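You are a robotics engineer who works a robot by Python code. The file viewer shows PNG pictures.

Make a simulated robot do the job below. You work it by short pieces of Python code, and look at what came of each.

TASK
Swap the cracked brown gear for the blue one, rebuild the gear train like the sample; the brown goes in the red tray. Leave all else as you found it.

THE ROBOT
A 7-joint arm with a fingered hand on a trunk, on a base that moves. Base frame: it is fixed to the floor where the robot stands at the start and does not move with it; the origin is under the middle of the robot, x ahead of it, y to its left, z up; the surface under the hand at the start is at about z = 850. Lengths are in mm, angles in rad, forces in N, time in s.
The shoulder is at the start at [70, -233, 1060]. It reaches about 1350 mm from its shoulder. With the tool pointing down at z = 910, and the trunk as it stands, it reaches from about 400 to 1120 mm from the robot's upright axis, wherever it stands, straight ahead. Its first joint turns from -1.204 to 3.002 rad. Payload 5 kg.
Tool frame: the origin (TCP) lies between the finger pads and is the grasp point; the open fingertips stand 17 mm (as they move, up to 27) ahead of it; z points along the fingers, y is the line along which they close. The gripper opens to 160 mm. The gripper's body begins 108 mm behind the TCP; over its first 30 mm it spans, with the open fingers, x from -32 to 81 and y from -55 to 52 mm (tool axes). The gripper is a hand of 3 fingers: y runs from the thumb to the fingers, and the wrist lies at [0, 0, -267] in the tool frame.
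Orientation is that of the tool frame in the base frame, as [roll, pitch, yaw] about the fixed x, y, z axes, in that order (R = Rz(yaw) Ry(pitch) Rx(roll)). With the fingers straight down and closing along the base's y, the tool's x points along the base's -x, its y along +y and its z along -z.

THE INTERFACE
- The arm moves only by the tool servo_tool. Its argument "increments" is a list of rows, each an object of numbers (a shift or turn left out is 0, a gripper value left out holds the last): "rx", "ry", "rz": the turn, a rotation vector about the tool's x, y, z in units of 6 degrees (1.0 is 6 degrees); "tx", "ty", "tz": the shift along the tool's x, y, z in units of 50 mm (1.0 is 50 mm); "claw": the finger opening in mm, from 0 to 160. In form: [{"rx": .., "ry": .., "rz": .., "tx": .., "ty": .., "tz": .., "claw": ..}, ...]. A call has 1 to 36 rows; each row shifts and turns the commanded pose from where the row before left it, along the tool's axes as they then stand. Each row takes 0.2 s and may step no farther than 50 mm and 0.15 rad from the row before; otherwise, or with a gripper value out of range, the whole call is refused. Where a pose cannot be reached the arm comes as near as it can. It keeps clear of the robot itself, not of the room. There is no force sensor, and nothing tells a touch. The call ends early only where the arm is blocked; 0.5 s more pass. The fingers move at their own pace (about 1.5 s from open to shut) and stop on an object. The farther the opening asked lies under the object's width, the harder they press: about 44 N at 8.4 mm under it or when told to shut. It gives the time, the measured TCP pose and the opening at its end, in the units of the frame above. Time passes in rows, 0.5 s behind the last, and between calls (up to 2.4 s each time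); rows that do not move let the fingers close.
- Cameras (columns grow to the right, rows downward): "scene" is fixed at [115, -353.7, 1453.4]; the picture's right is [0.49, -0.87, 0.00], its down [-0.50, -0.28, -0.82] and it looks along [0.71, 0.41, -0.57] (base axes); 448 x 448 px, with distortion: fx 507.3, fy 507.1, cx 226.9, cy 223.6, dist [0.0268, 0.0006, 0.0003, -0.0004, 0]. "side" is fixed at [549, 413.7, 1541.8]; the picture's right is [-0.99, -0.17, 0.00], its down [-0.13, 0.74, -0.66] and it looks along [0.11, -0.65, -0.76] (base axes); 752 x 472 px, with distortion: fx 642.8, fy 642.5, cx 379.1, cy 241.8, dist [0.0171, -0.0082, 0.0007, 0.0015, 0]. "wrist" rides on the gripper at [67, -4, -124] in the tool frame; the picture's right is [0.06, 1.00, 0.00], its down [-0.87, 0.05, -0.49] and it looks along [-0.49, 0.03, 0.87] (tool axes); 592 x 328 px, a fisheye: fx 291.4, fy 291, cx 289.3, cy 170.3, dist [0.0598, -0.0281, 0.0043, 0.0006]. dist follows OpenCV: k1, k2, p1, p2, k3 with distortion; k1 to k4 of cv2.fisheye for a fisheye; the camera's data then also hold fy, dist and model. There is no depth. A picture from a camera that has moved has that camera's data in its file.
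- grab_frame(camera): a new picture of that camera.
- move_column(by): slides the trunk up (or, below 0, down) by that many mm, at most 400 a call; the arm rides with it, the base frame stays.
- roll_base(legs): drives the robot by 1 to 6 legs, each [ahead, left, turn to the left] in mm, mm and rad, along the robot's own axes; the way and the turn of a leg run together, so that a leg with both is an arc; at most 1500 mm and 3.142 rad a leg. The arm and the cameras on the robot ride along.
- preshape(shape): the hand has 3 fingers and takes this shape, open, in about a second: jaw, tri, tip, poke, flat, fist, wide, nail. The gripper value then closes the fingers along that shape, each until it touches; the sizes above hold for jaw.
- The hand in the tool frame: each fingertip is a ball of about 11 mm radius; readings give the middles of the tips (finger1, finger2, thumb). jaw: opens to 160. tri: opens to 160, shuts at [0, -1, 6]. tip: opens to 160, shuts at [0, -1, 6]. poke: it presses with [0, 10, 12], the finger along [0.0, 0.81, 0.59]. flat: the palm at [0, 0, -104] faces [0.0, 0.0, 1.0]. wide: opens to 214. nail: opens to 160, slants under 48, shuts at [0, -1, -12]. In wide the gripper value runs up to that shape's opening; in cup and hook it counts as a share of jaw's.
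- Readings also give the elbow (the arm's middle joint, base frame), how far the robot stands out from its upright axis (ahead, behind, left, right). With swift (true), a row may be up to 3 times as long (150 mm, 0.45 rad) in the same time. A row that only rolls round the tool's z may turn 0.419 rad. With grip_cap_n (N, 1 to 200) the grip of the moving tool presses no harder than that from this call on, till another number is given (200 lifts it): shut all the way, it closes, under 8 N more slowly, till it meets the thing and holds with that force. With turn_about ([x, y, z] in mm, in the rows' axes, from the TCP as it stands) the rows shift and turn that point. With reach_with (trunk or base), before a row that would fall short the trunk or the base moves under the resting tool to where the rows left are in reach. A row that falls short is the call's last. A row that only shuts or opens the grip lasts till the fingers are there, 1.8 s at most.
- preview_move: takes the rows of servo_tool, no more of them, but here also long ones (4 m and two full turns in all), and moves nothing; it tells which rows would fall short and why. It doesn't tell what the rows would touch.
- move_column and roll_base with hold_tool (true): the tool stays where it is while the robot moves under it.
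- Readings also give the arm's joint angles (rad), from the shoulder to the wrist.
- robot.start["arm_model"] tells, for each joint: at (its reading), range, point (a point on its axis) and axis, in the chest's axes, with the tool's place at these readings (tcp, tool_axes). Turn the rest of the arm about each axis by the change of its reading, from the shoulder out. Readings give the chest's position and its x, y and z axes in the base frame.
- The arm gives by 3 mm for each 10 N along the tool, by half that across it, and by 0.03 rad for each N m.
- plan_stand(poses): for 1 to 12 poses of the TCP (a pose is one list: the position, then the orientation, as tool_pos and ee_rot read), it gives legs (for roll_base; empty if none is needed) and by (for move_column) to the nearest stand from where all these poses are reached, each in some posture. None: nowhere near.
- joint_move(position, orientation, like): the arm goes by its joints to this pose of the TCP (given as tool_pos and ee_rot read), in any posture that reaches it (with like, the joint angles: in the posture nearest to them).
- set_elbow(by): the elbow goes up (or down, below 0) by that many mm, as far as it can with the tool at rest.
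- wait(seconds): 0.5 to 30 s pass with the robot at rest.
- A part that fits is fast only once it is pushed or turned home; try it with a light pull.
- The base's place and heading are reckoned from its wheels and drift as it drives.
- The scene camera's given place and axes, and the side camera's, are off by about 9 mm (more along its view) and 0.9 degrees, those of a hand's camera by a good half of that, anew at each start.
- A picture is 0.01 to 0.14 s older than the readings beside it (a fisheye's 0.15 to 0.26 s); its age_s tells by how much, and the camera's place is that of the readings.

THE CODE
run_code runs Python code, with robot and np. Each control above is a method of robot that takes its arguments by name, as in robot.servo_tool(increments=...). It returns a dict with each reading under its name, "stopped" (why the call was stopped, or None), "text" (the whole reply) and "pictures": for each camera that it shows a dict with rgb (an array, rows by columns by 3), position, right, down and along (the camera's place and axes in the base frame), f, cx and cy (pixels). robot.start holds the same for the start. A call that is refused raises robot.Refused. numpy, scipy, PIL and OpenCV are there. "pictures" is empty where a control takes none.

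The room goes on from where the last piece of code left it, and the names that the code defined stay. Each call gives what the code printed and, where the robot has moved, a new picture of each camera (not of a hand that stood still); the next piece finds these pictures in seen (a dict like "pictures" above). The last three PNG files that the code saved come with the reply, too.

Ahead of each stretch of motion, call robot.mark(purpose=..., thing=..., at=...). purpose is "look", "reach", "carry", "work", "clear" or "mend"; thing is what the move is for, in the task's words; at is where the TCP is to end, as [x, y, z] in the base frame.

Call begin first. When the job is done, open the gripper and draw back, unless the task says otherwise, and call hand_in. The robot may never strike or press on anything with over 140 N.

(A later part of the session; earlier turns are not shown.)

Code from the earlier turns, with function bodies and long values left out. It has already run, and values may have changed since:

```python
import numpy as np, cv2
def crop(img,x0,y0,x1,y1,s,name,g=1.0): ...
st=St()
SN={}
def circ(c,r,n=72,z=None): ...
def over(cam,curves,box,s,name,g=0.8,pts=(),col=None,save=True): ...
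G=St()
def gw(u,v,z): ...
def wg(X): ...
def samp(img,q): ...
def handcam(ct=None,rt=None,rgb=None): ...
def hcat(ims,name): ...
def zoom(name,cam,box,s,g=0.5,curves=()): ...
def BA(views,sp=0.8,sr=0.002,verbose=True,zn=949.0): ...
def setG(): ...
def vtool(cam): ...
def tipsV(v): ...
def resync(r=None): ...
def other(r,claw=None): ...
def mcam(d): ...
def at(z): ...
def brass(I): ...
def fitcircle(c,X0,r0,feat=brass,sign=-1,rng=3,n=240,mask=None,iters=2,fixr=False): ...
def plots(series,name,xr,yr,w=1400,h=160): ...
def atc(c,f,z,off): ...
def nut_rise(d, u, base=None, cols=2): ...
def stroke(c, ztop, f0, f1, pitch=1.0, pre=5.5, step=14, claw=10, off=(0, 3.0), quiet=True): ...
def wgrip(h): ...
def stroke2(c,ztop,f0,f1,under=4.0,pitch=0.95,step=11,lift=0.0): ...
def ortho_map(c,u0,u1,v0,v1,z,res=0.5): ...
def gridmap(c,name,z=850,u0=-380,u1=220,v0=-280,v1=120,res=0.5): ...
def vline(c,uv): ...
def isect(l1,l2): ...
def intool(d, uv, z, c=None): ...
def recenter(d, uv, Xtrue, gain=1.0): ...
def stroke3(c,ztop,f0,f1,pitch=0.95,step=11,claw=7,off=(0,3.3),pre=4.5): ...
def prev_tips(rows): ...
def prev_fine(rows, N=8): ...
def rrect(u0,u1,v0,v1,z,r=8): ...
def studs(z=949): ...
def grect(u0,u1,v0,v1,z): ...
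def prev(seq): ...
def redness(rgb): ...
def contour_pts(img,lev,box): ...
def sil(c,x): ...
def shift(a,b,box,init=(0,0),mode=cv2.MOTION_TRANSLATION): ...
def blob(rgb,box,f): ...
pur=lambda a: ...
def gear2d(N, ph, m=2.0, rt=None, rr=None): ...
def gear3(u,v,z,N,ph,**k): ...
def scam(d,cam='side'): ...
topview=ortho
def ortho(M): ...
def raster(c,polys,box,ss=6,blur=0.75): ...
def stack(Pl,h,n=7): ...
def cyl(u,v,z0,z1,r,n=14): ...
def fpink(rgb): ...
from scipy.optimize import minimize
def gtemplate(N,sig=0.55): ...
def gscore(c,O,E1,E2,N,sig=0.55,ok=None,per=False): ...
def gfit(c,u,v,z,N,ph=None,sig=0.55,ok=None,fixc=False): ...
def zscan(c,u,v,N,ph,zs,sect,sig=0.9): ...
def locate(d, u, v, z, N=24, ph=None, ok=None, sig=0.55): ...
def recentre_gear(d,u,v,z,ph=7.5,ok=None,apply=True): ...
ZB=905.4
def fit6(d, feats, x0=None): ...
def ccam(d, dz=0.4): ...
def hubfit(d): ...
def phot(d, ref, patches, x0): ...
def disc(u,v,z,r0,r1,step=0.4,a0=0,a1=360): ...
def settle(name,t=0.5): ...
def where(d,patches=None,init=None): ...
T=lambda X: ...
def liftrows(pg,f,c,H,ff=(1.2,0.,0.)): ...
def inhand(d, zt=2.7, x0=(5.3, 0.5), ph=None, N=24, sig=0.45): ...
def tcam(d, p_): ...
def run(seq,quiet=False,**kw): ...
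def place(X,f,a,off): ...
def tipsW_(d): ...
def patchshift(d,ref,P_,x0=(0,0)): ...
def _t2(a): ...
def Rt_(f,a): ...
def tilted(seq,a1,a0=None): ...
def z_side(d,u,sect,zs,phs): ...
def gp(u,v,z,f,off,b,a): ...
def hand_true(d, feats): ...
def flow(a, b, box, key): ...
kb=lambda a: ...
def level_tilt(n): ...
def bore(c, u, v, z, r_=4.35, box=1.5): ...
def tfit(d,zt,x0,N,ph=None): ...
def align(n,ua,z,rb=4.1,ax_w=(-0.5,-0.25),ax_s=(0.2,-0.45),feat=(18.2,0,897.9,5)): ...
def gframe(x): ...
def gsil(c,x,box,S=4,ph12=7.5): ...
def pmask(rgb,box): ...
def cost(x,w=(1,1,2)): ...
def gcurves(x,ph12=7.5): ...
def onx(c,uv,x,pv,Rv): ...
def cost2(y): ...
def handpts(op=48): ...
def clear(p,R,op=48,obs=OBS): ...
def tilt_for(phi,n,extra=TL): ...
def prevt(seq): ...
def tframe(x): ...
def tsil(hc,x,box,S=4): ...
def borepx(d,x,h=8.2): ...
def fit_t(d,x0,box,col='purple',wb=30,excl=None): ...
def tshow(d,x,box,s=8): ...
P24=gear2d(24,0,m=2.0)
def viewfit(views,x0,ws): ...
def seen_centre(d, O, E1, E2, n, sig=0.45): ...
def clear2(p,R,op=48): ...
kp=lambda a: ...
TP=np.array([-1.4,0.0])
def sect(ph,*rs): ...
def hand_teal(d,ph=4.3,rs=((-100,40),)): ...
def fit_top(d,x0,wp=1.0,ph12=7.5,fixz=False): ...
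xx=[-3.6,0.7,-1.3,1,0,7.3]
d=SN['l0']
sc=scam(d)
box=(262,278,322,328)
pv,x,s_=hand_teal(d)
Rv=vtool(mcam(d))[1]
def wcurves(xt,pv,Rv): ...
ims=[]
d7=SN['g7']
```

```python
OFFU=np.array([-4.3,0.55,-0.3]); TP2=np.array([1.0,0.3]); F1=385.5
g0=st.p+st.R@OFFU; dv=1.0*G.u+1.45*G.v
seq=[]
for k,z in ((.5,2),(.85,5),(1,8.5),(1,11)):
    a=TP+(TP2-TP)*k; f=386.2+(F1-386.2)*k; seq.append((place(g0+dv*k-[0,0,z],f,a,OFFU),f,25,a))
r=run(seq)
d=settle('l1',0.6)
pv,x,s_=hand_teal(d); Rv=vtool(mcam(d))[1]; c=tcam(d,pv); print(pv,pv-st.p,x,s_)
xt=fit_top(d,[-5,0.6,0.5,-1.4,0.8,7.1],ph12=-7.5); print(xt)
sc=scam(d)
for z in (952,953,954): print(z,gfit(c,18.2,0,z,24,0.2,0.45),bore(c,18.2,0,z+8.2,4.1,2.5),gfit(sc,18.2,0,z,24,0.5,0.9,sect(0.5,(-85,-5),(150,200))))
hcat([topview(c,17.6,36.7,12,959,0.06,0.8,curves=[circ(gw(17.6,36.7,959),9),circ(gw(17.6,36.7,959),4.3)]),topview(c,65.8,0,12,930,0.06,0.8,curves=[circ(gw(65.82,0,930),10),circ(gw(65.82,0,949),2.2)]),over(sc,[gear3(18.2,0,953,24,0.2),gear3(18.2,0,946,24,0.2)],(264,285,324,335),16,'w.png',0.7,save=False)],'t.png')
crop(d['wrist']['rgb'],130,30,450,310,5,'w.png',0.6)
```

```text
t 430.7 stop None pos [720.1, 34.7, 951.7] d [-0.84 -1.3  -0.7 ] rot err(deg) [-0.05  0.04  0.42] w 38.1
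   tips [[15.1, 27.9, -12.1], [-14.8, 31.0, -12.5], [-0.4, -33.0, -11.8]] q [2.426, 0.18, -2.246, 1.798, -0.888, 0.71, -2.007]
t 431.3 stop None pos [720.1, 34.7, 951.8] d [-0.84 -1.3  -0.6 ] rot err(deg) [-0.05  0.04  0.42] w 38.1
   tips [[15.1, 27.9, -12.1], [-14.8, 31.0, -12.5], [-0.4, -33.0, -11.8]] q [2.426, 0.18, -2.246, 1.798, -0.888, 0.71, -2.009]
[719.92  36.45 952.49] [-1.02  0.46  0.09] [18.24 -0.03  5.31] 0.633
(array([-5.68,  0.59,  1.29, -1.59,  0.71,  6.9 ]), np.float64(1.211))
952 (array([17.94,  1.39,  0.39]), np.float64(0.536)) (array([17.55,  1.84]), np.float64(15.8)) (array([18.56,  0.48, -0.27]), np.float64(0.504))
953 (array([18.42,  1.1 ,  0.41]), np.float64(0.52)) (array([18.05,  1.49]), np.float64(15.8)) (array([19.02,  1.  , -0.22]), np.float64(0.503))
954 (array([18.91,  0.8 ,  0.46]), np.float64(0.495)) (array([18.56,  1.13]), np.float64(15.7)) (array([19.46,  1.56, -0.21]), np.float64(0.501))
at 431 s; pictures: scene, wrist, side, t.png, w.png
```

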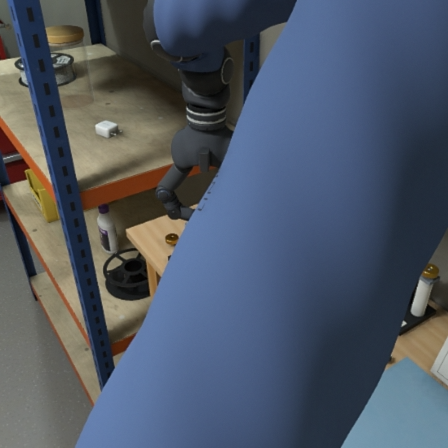

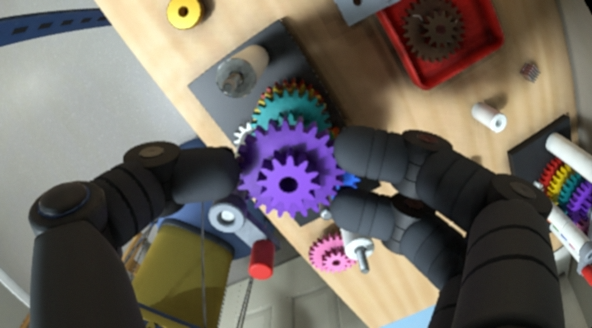

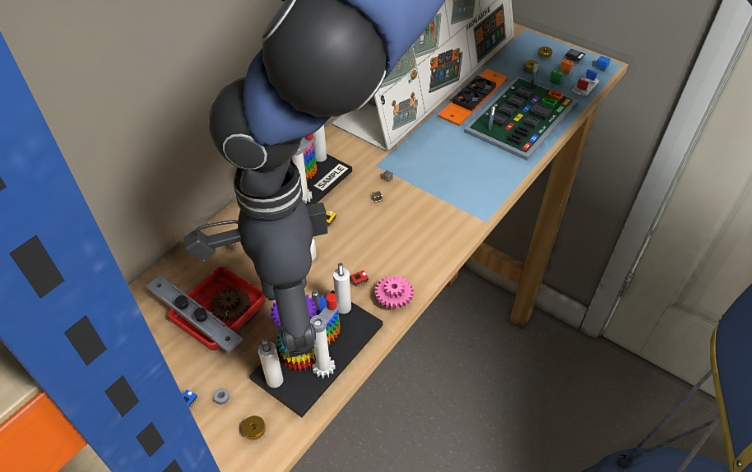

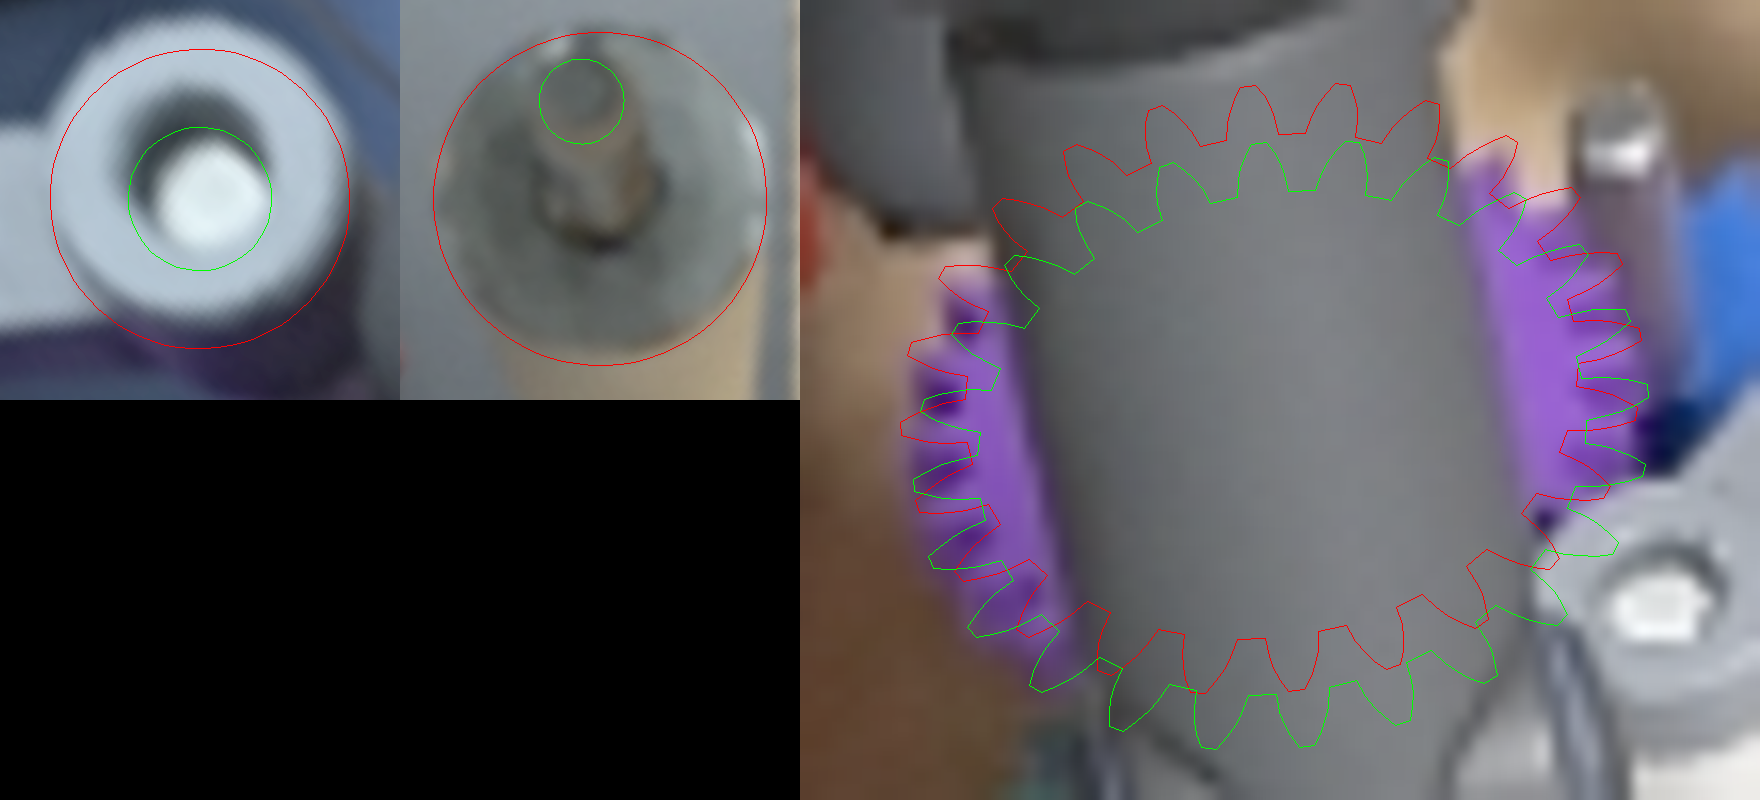

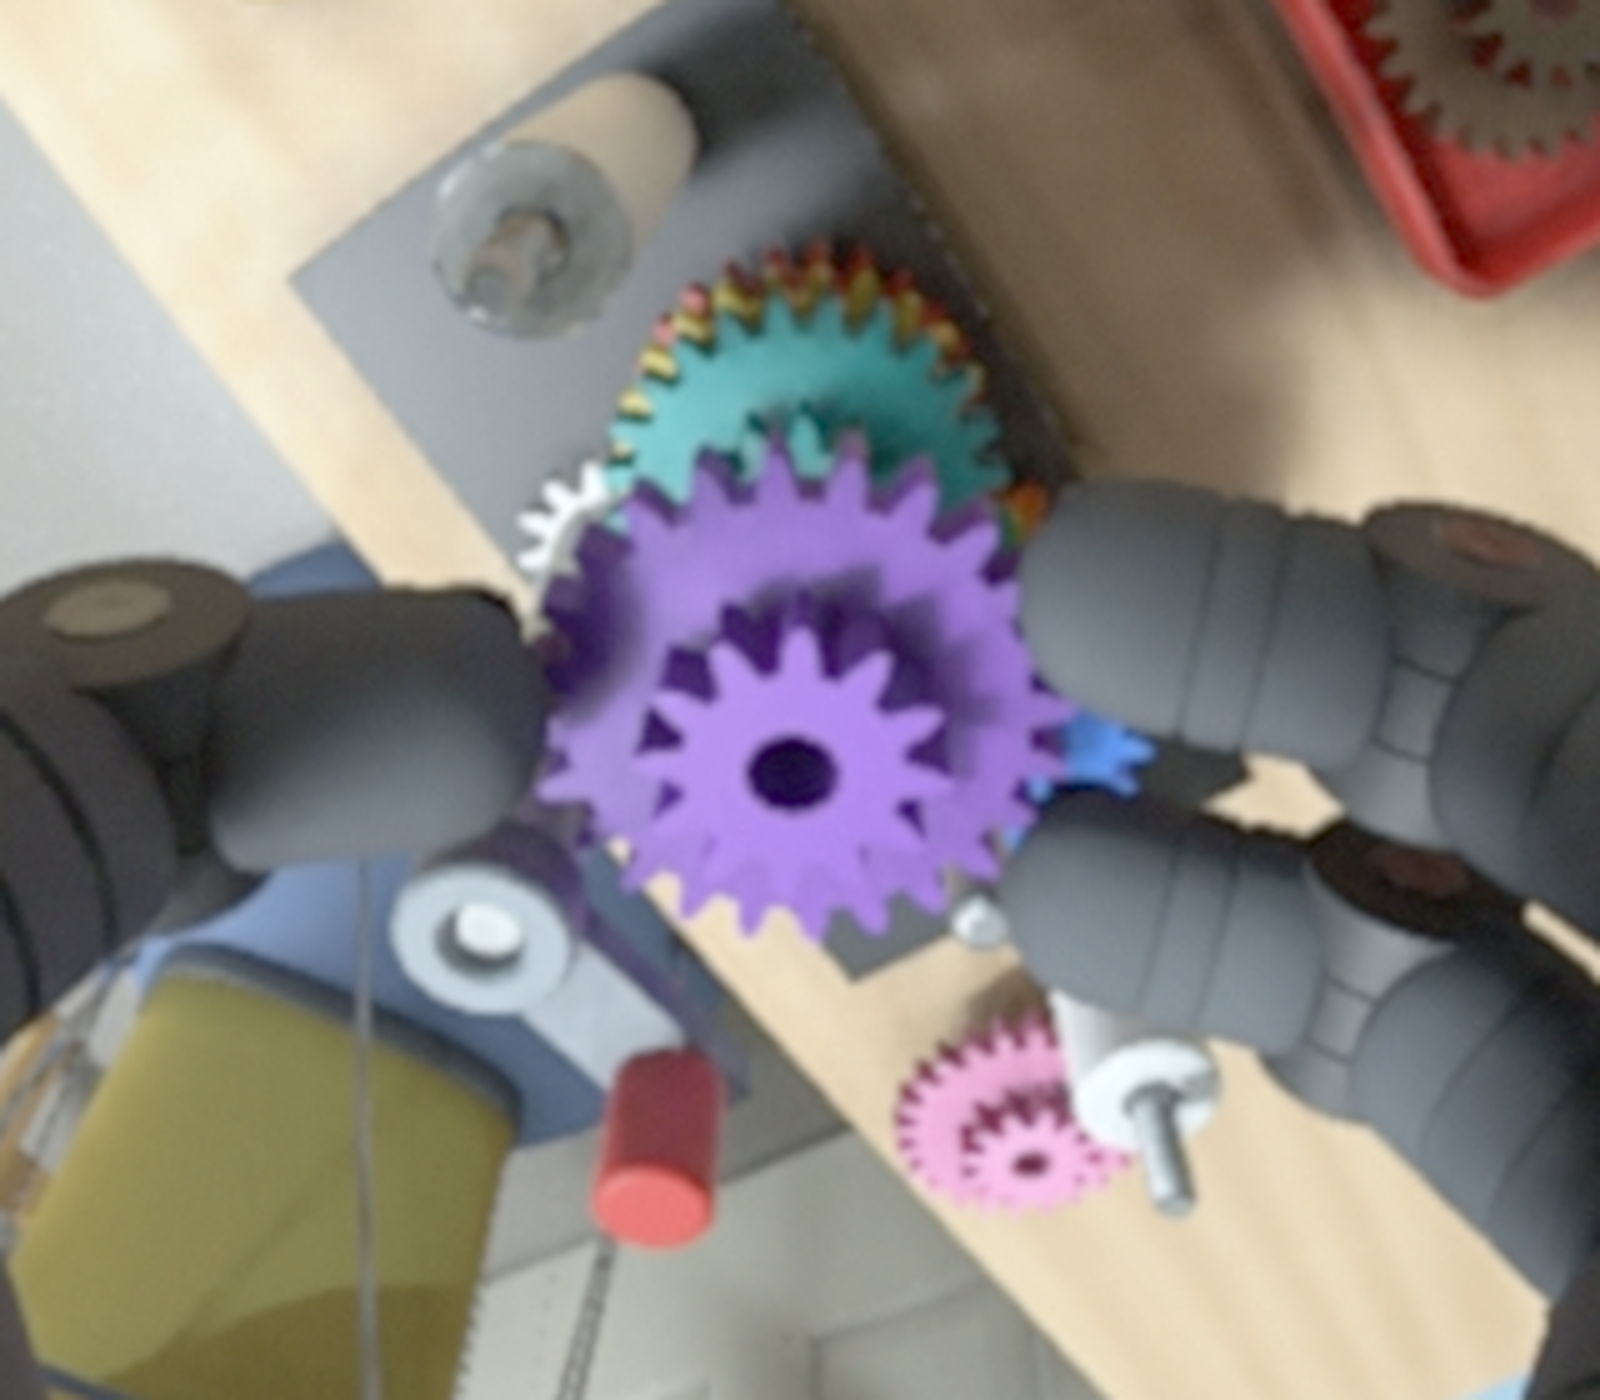

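```python
p0=st.p.copy(); dv=-0.85*G.v
r=run([(p0+dv*k+[0,0,-z],F1,25) for k,z in ((1,0.6),(1,1.6),(1,3),(1,4.5),(1,6.5),(1,9),(1,12))])
d=settle('l2',0.6)
pv,x,s_=hand_teal(d); print(pv,pv-st.p,x,s_)
print(fit_top(d,[-5,0.6,0.5,-1.4,0.8,7.1],ph12=-7.5))
crop(d['wrist']['rgb'],130,30,450,310,5,'w.png',0.6)
```

```text
t 433.0 stop None pos [720.7, 35.6, 942.1] d [-1.04  0.    1.7 ] rot err(deg) [-0.05  0.04  0.42] w 38.2
   tips [[15.1, 27.3, -13.0], [-15.0, 30.2, -11.5], [-0.4, -33.0, -11.8]] q [2.412, 0.18, -2.25, 1.803, -0.885, 0.695, -2.005]
t 433.6 stop None pos [720.7, 35.7, 942.1] d [-1.04  0.1   1.7 ] rot err(deg) [-0.05  0.04  0.42] w 38.5
   tips [[15.0, 27.8, -12.6], [-15.0, 31.9, -12.1], [-0.4, -33.0, -11.8]] q [2.412, 0.18, -2.25, 1.803, -0.885, 0.695, -2.005]
[719.68  36.22 941.72] [-2.06  0.62  1.32] [18.68 -1.37  7.11] 0.483
(array([-4.91,  0.39,  0.11, -1.52,  0.77,  7.03]), np.float64(1.285))
at 434 s; pictures: scene, wrist, side, w.png
```

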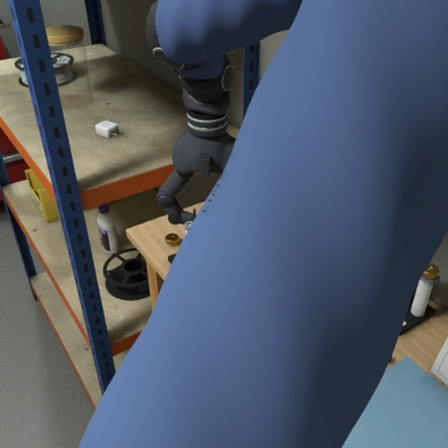

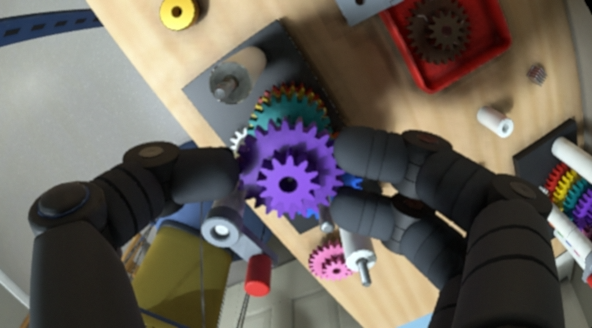

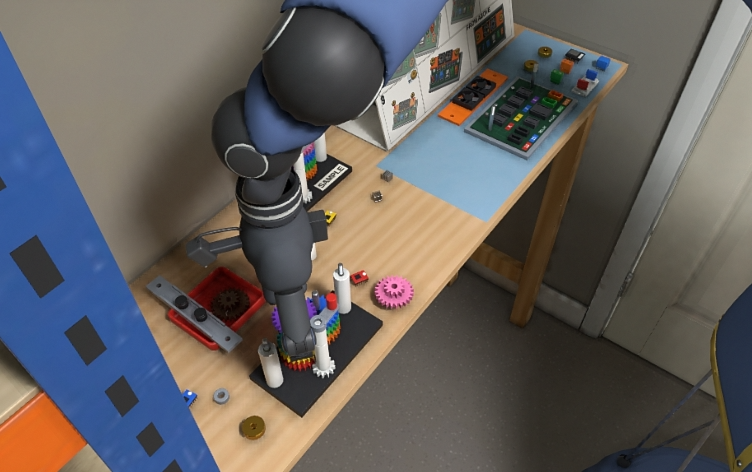

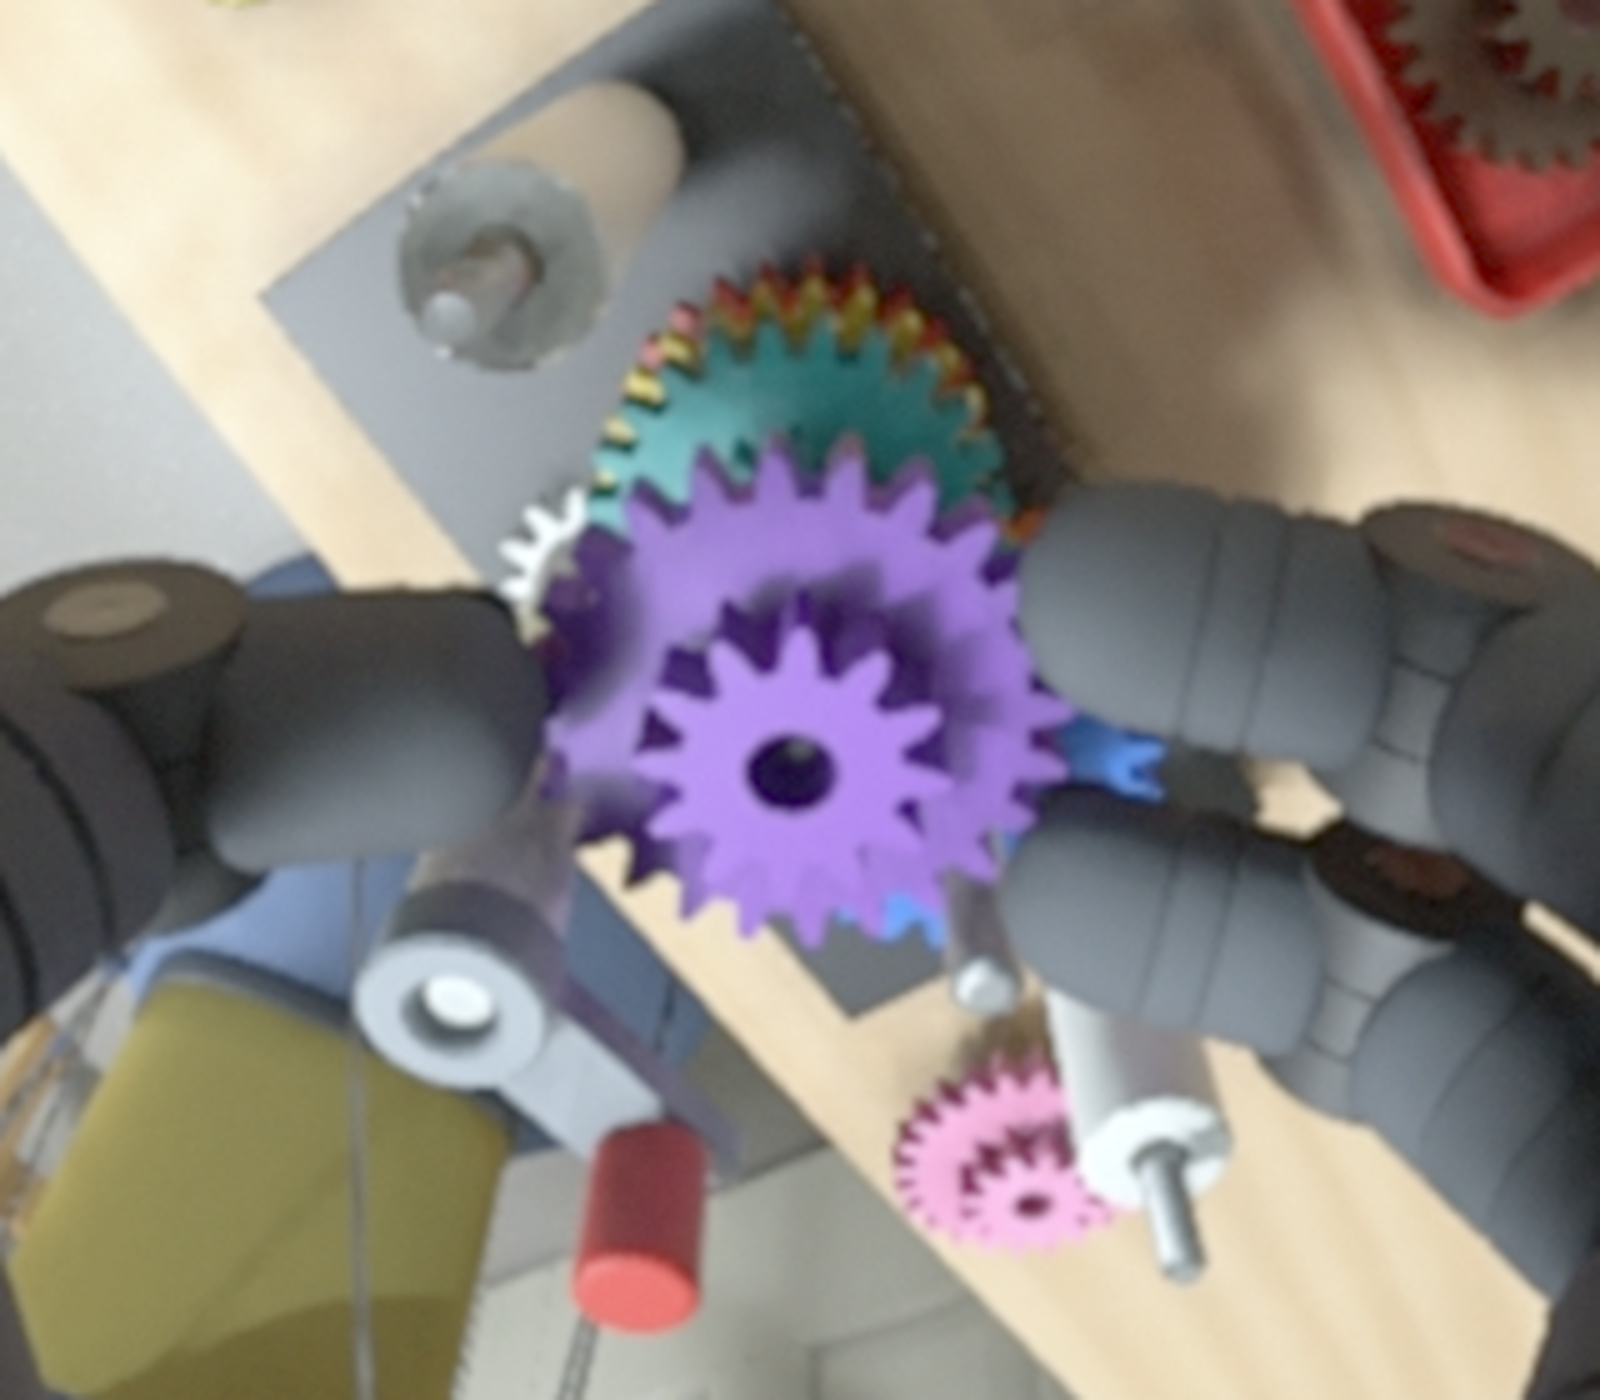

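```python
p0=st.p.copy()
r=run([(p0+np.array([0.3,0.0,0])*min(1,z/10)+[0,0,-z],F1,25) for z in (3.5,9,14.5,18.5,21,22.5)])
d=settle('l3',0.6)
print(fit_top(d,[-5,0.6,0.5,-1.4,0.8,7.1],ph12=-7.5),locate(d,18.2,0,919.3,24,0.2)[:3])
crop(d['wrist']['rgb'],130,30,450,310,5,'w.png',0.6)
```

```text
t 435.1 stop None pos [719.4, 34.0, 918.4] d [-2.64 -1.6   0.5 ] rot err(deg) [-0.05  0.04  0.42] w 38.1
   tips [[15.0, 27.8, -12.6], [-15.0, 31.9, -12.1], [-0.4, -33.0, -11.8]] q [2.384, 0.18, -2.251, 1.815, -0.876, 0.658, -1.995]
t 435.7 stop None pos [719.4, 34.0, 918.2] d [-2.64 -1.6   0.3 ] rot err(deg) [-0.05  0.04  0.42] w 38.1
   tips [[15.0, 27.8, -12.6], [-15.0, 31.9, -12.1], [-0.4, -33.0, -11.8]] q [2.384, 0.18, -2.251, 1.815, -0.876, 0.658, -1.995]
(array([-4.62,  0.6 , -0.35, -0.72,  0.71,  7.41]), np.float64(0.997)) (array([19.08,  0.72,  0.14]), np.float64(0.58), array([-4.01,  0.53, -0.99]))
at 436 s; pictures: scene, wrist, side, w.png
```

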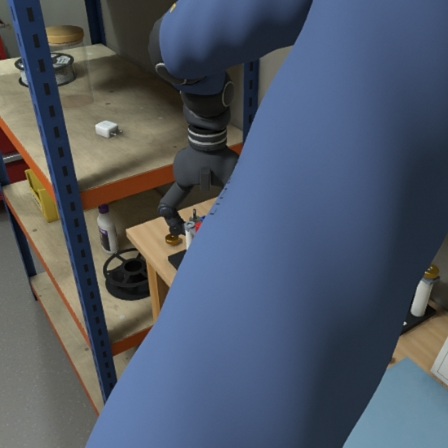

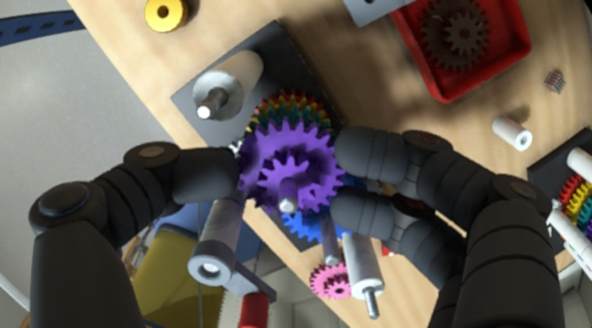

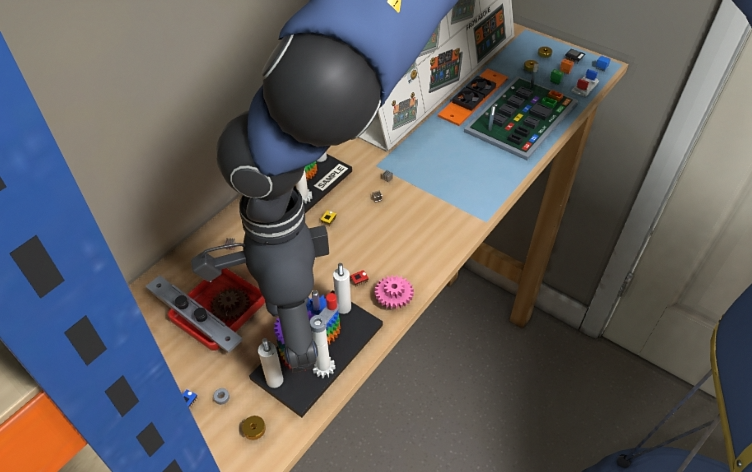

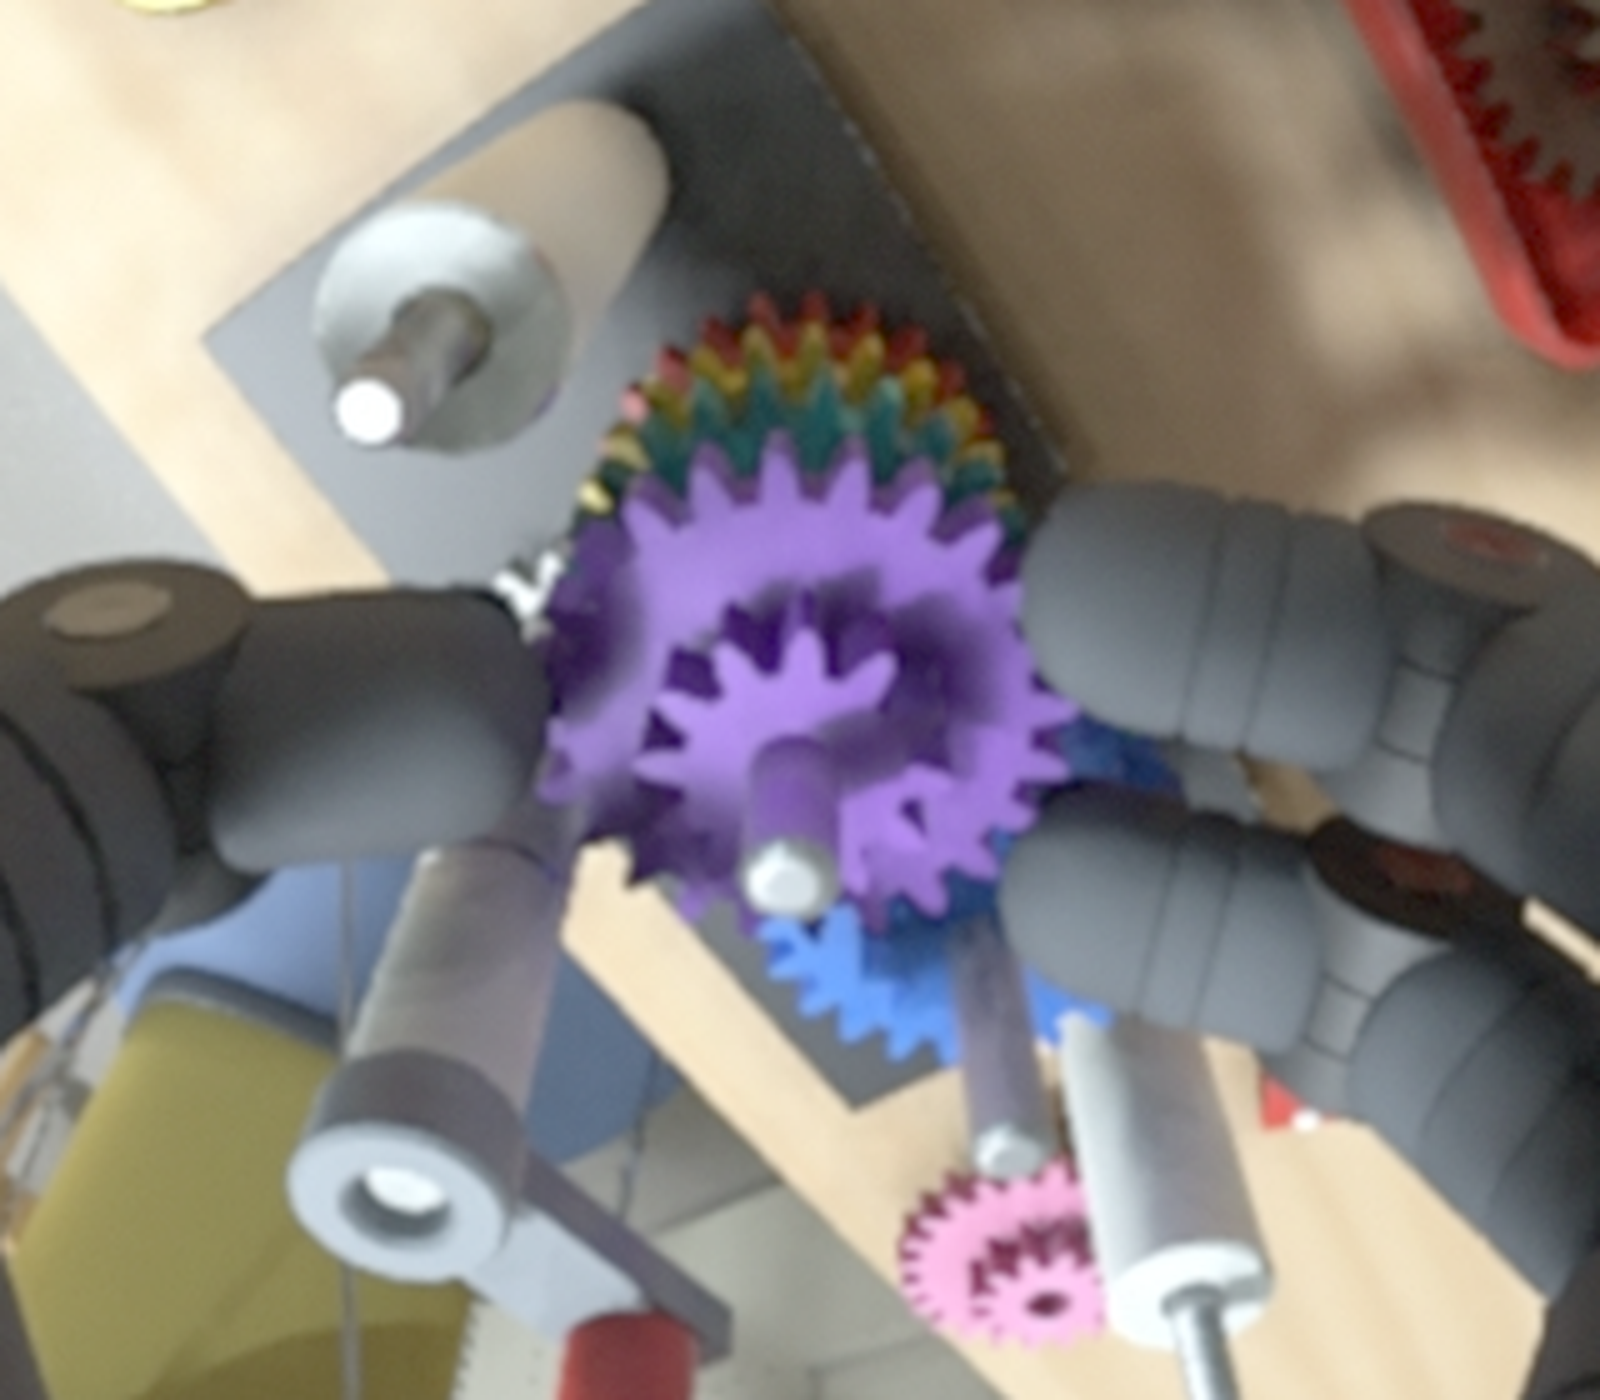

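```python
p0=st.p-[0,0,1.5]
r=run([(p0,F1,25)],quiet=True)
robot.mark(purpose='clear',thing='purple gear (seated on its axle)',at=list(map(float,p0+[0,0,45])))
r=run([(p0,F1,47)],grip_cap_n=200)
r=run([(p0+[0,0,z],F1,47) for z in (4,14,24,30)],quiet=True)
d=settle('l4',0.6)
for z in (913.1,916.1,920.6): print(z,locate(d,18.2,0,z,24,0.2)[:2],locate(d,18.2,0,z+8.2,12)[:2])
print('blue',locate(d,-18.2,0,ZB,24,8)[:2])
print(z_side(d,18.2,(-70,10),np.arange(908,926,.25),[-1,0,1,2]))
crop(d['wrist']['rgb'],130,30,450,310,5,'w.png',0.6)
crop(d['side']['rgb'],230,250,390,400,7,'s.png',0.7)
```

```text
t 437.4 stop None pos [720.9, 34.7, 915.1] d [-1.14 -0.9  -1.3 ] rot err(deg) [ 0.03 -0.24  0.31] w 48.0
   tips [[15.5, 33.9, -11.8], [-14.5, 34.1, -11.7], [0.0, -36.1, -13.7]] q [2.382, 0.18, -2.253, 1.815, -0.874, 0.654, -1.995]
t 439.2 stop None pos [722.5, 34.6, 945.3] d [ 0.46 -1.   -1.1 ] rot err(deg) [-0.07 -0.03  0.42] w 48.4
   tips [[14.5, 34.2, -10.7], [-14.5, 34.1, -11.7], [0.0, -36.1, -13.7]] q [2.414, 0.18, -2.243, 1.796, -0.895, 0.702, -2.011]
913.1 (array([18.43, -0.58, -0.24]), np.float64(0.525)) (array([17.85, -0.41, 22.62]), np.float64(0.412))
916.1 (array([19.62, -1.29, -0.28]), np.float64(0.499)) (array([18.98, -1.2 , 22.61]), np.float64(0.385))
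920.6 (array([21.65, -2.5 , -0.85]), np.float64(0.428)) (array([20.09,  0.83,  8.2 ]), np.float64(0.246))
blue (array([-17.52,  -0.81,   8.12]), np.float64(0.369))
[(0.35, np.float64(923.2), 2), (0.35, np.float64(922.8), 1), (0.35, np.float64(922.5), 1), (0.35, np.float64(922.0), 0)]
at 439 s; pictures: scene, wrist, side, w.png, s.png
```

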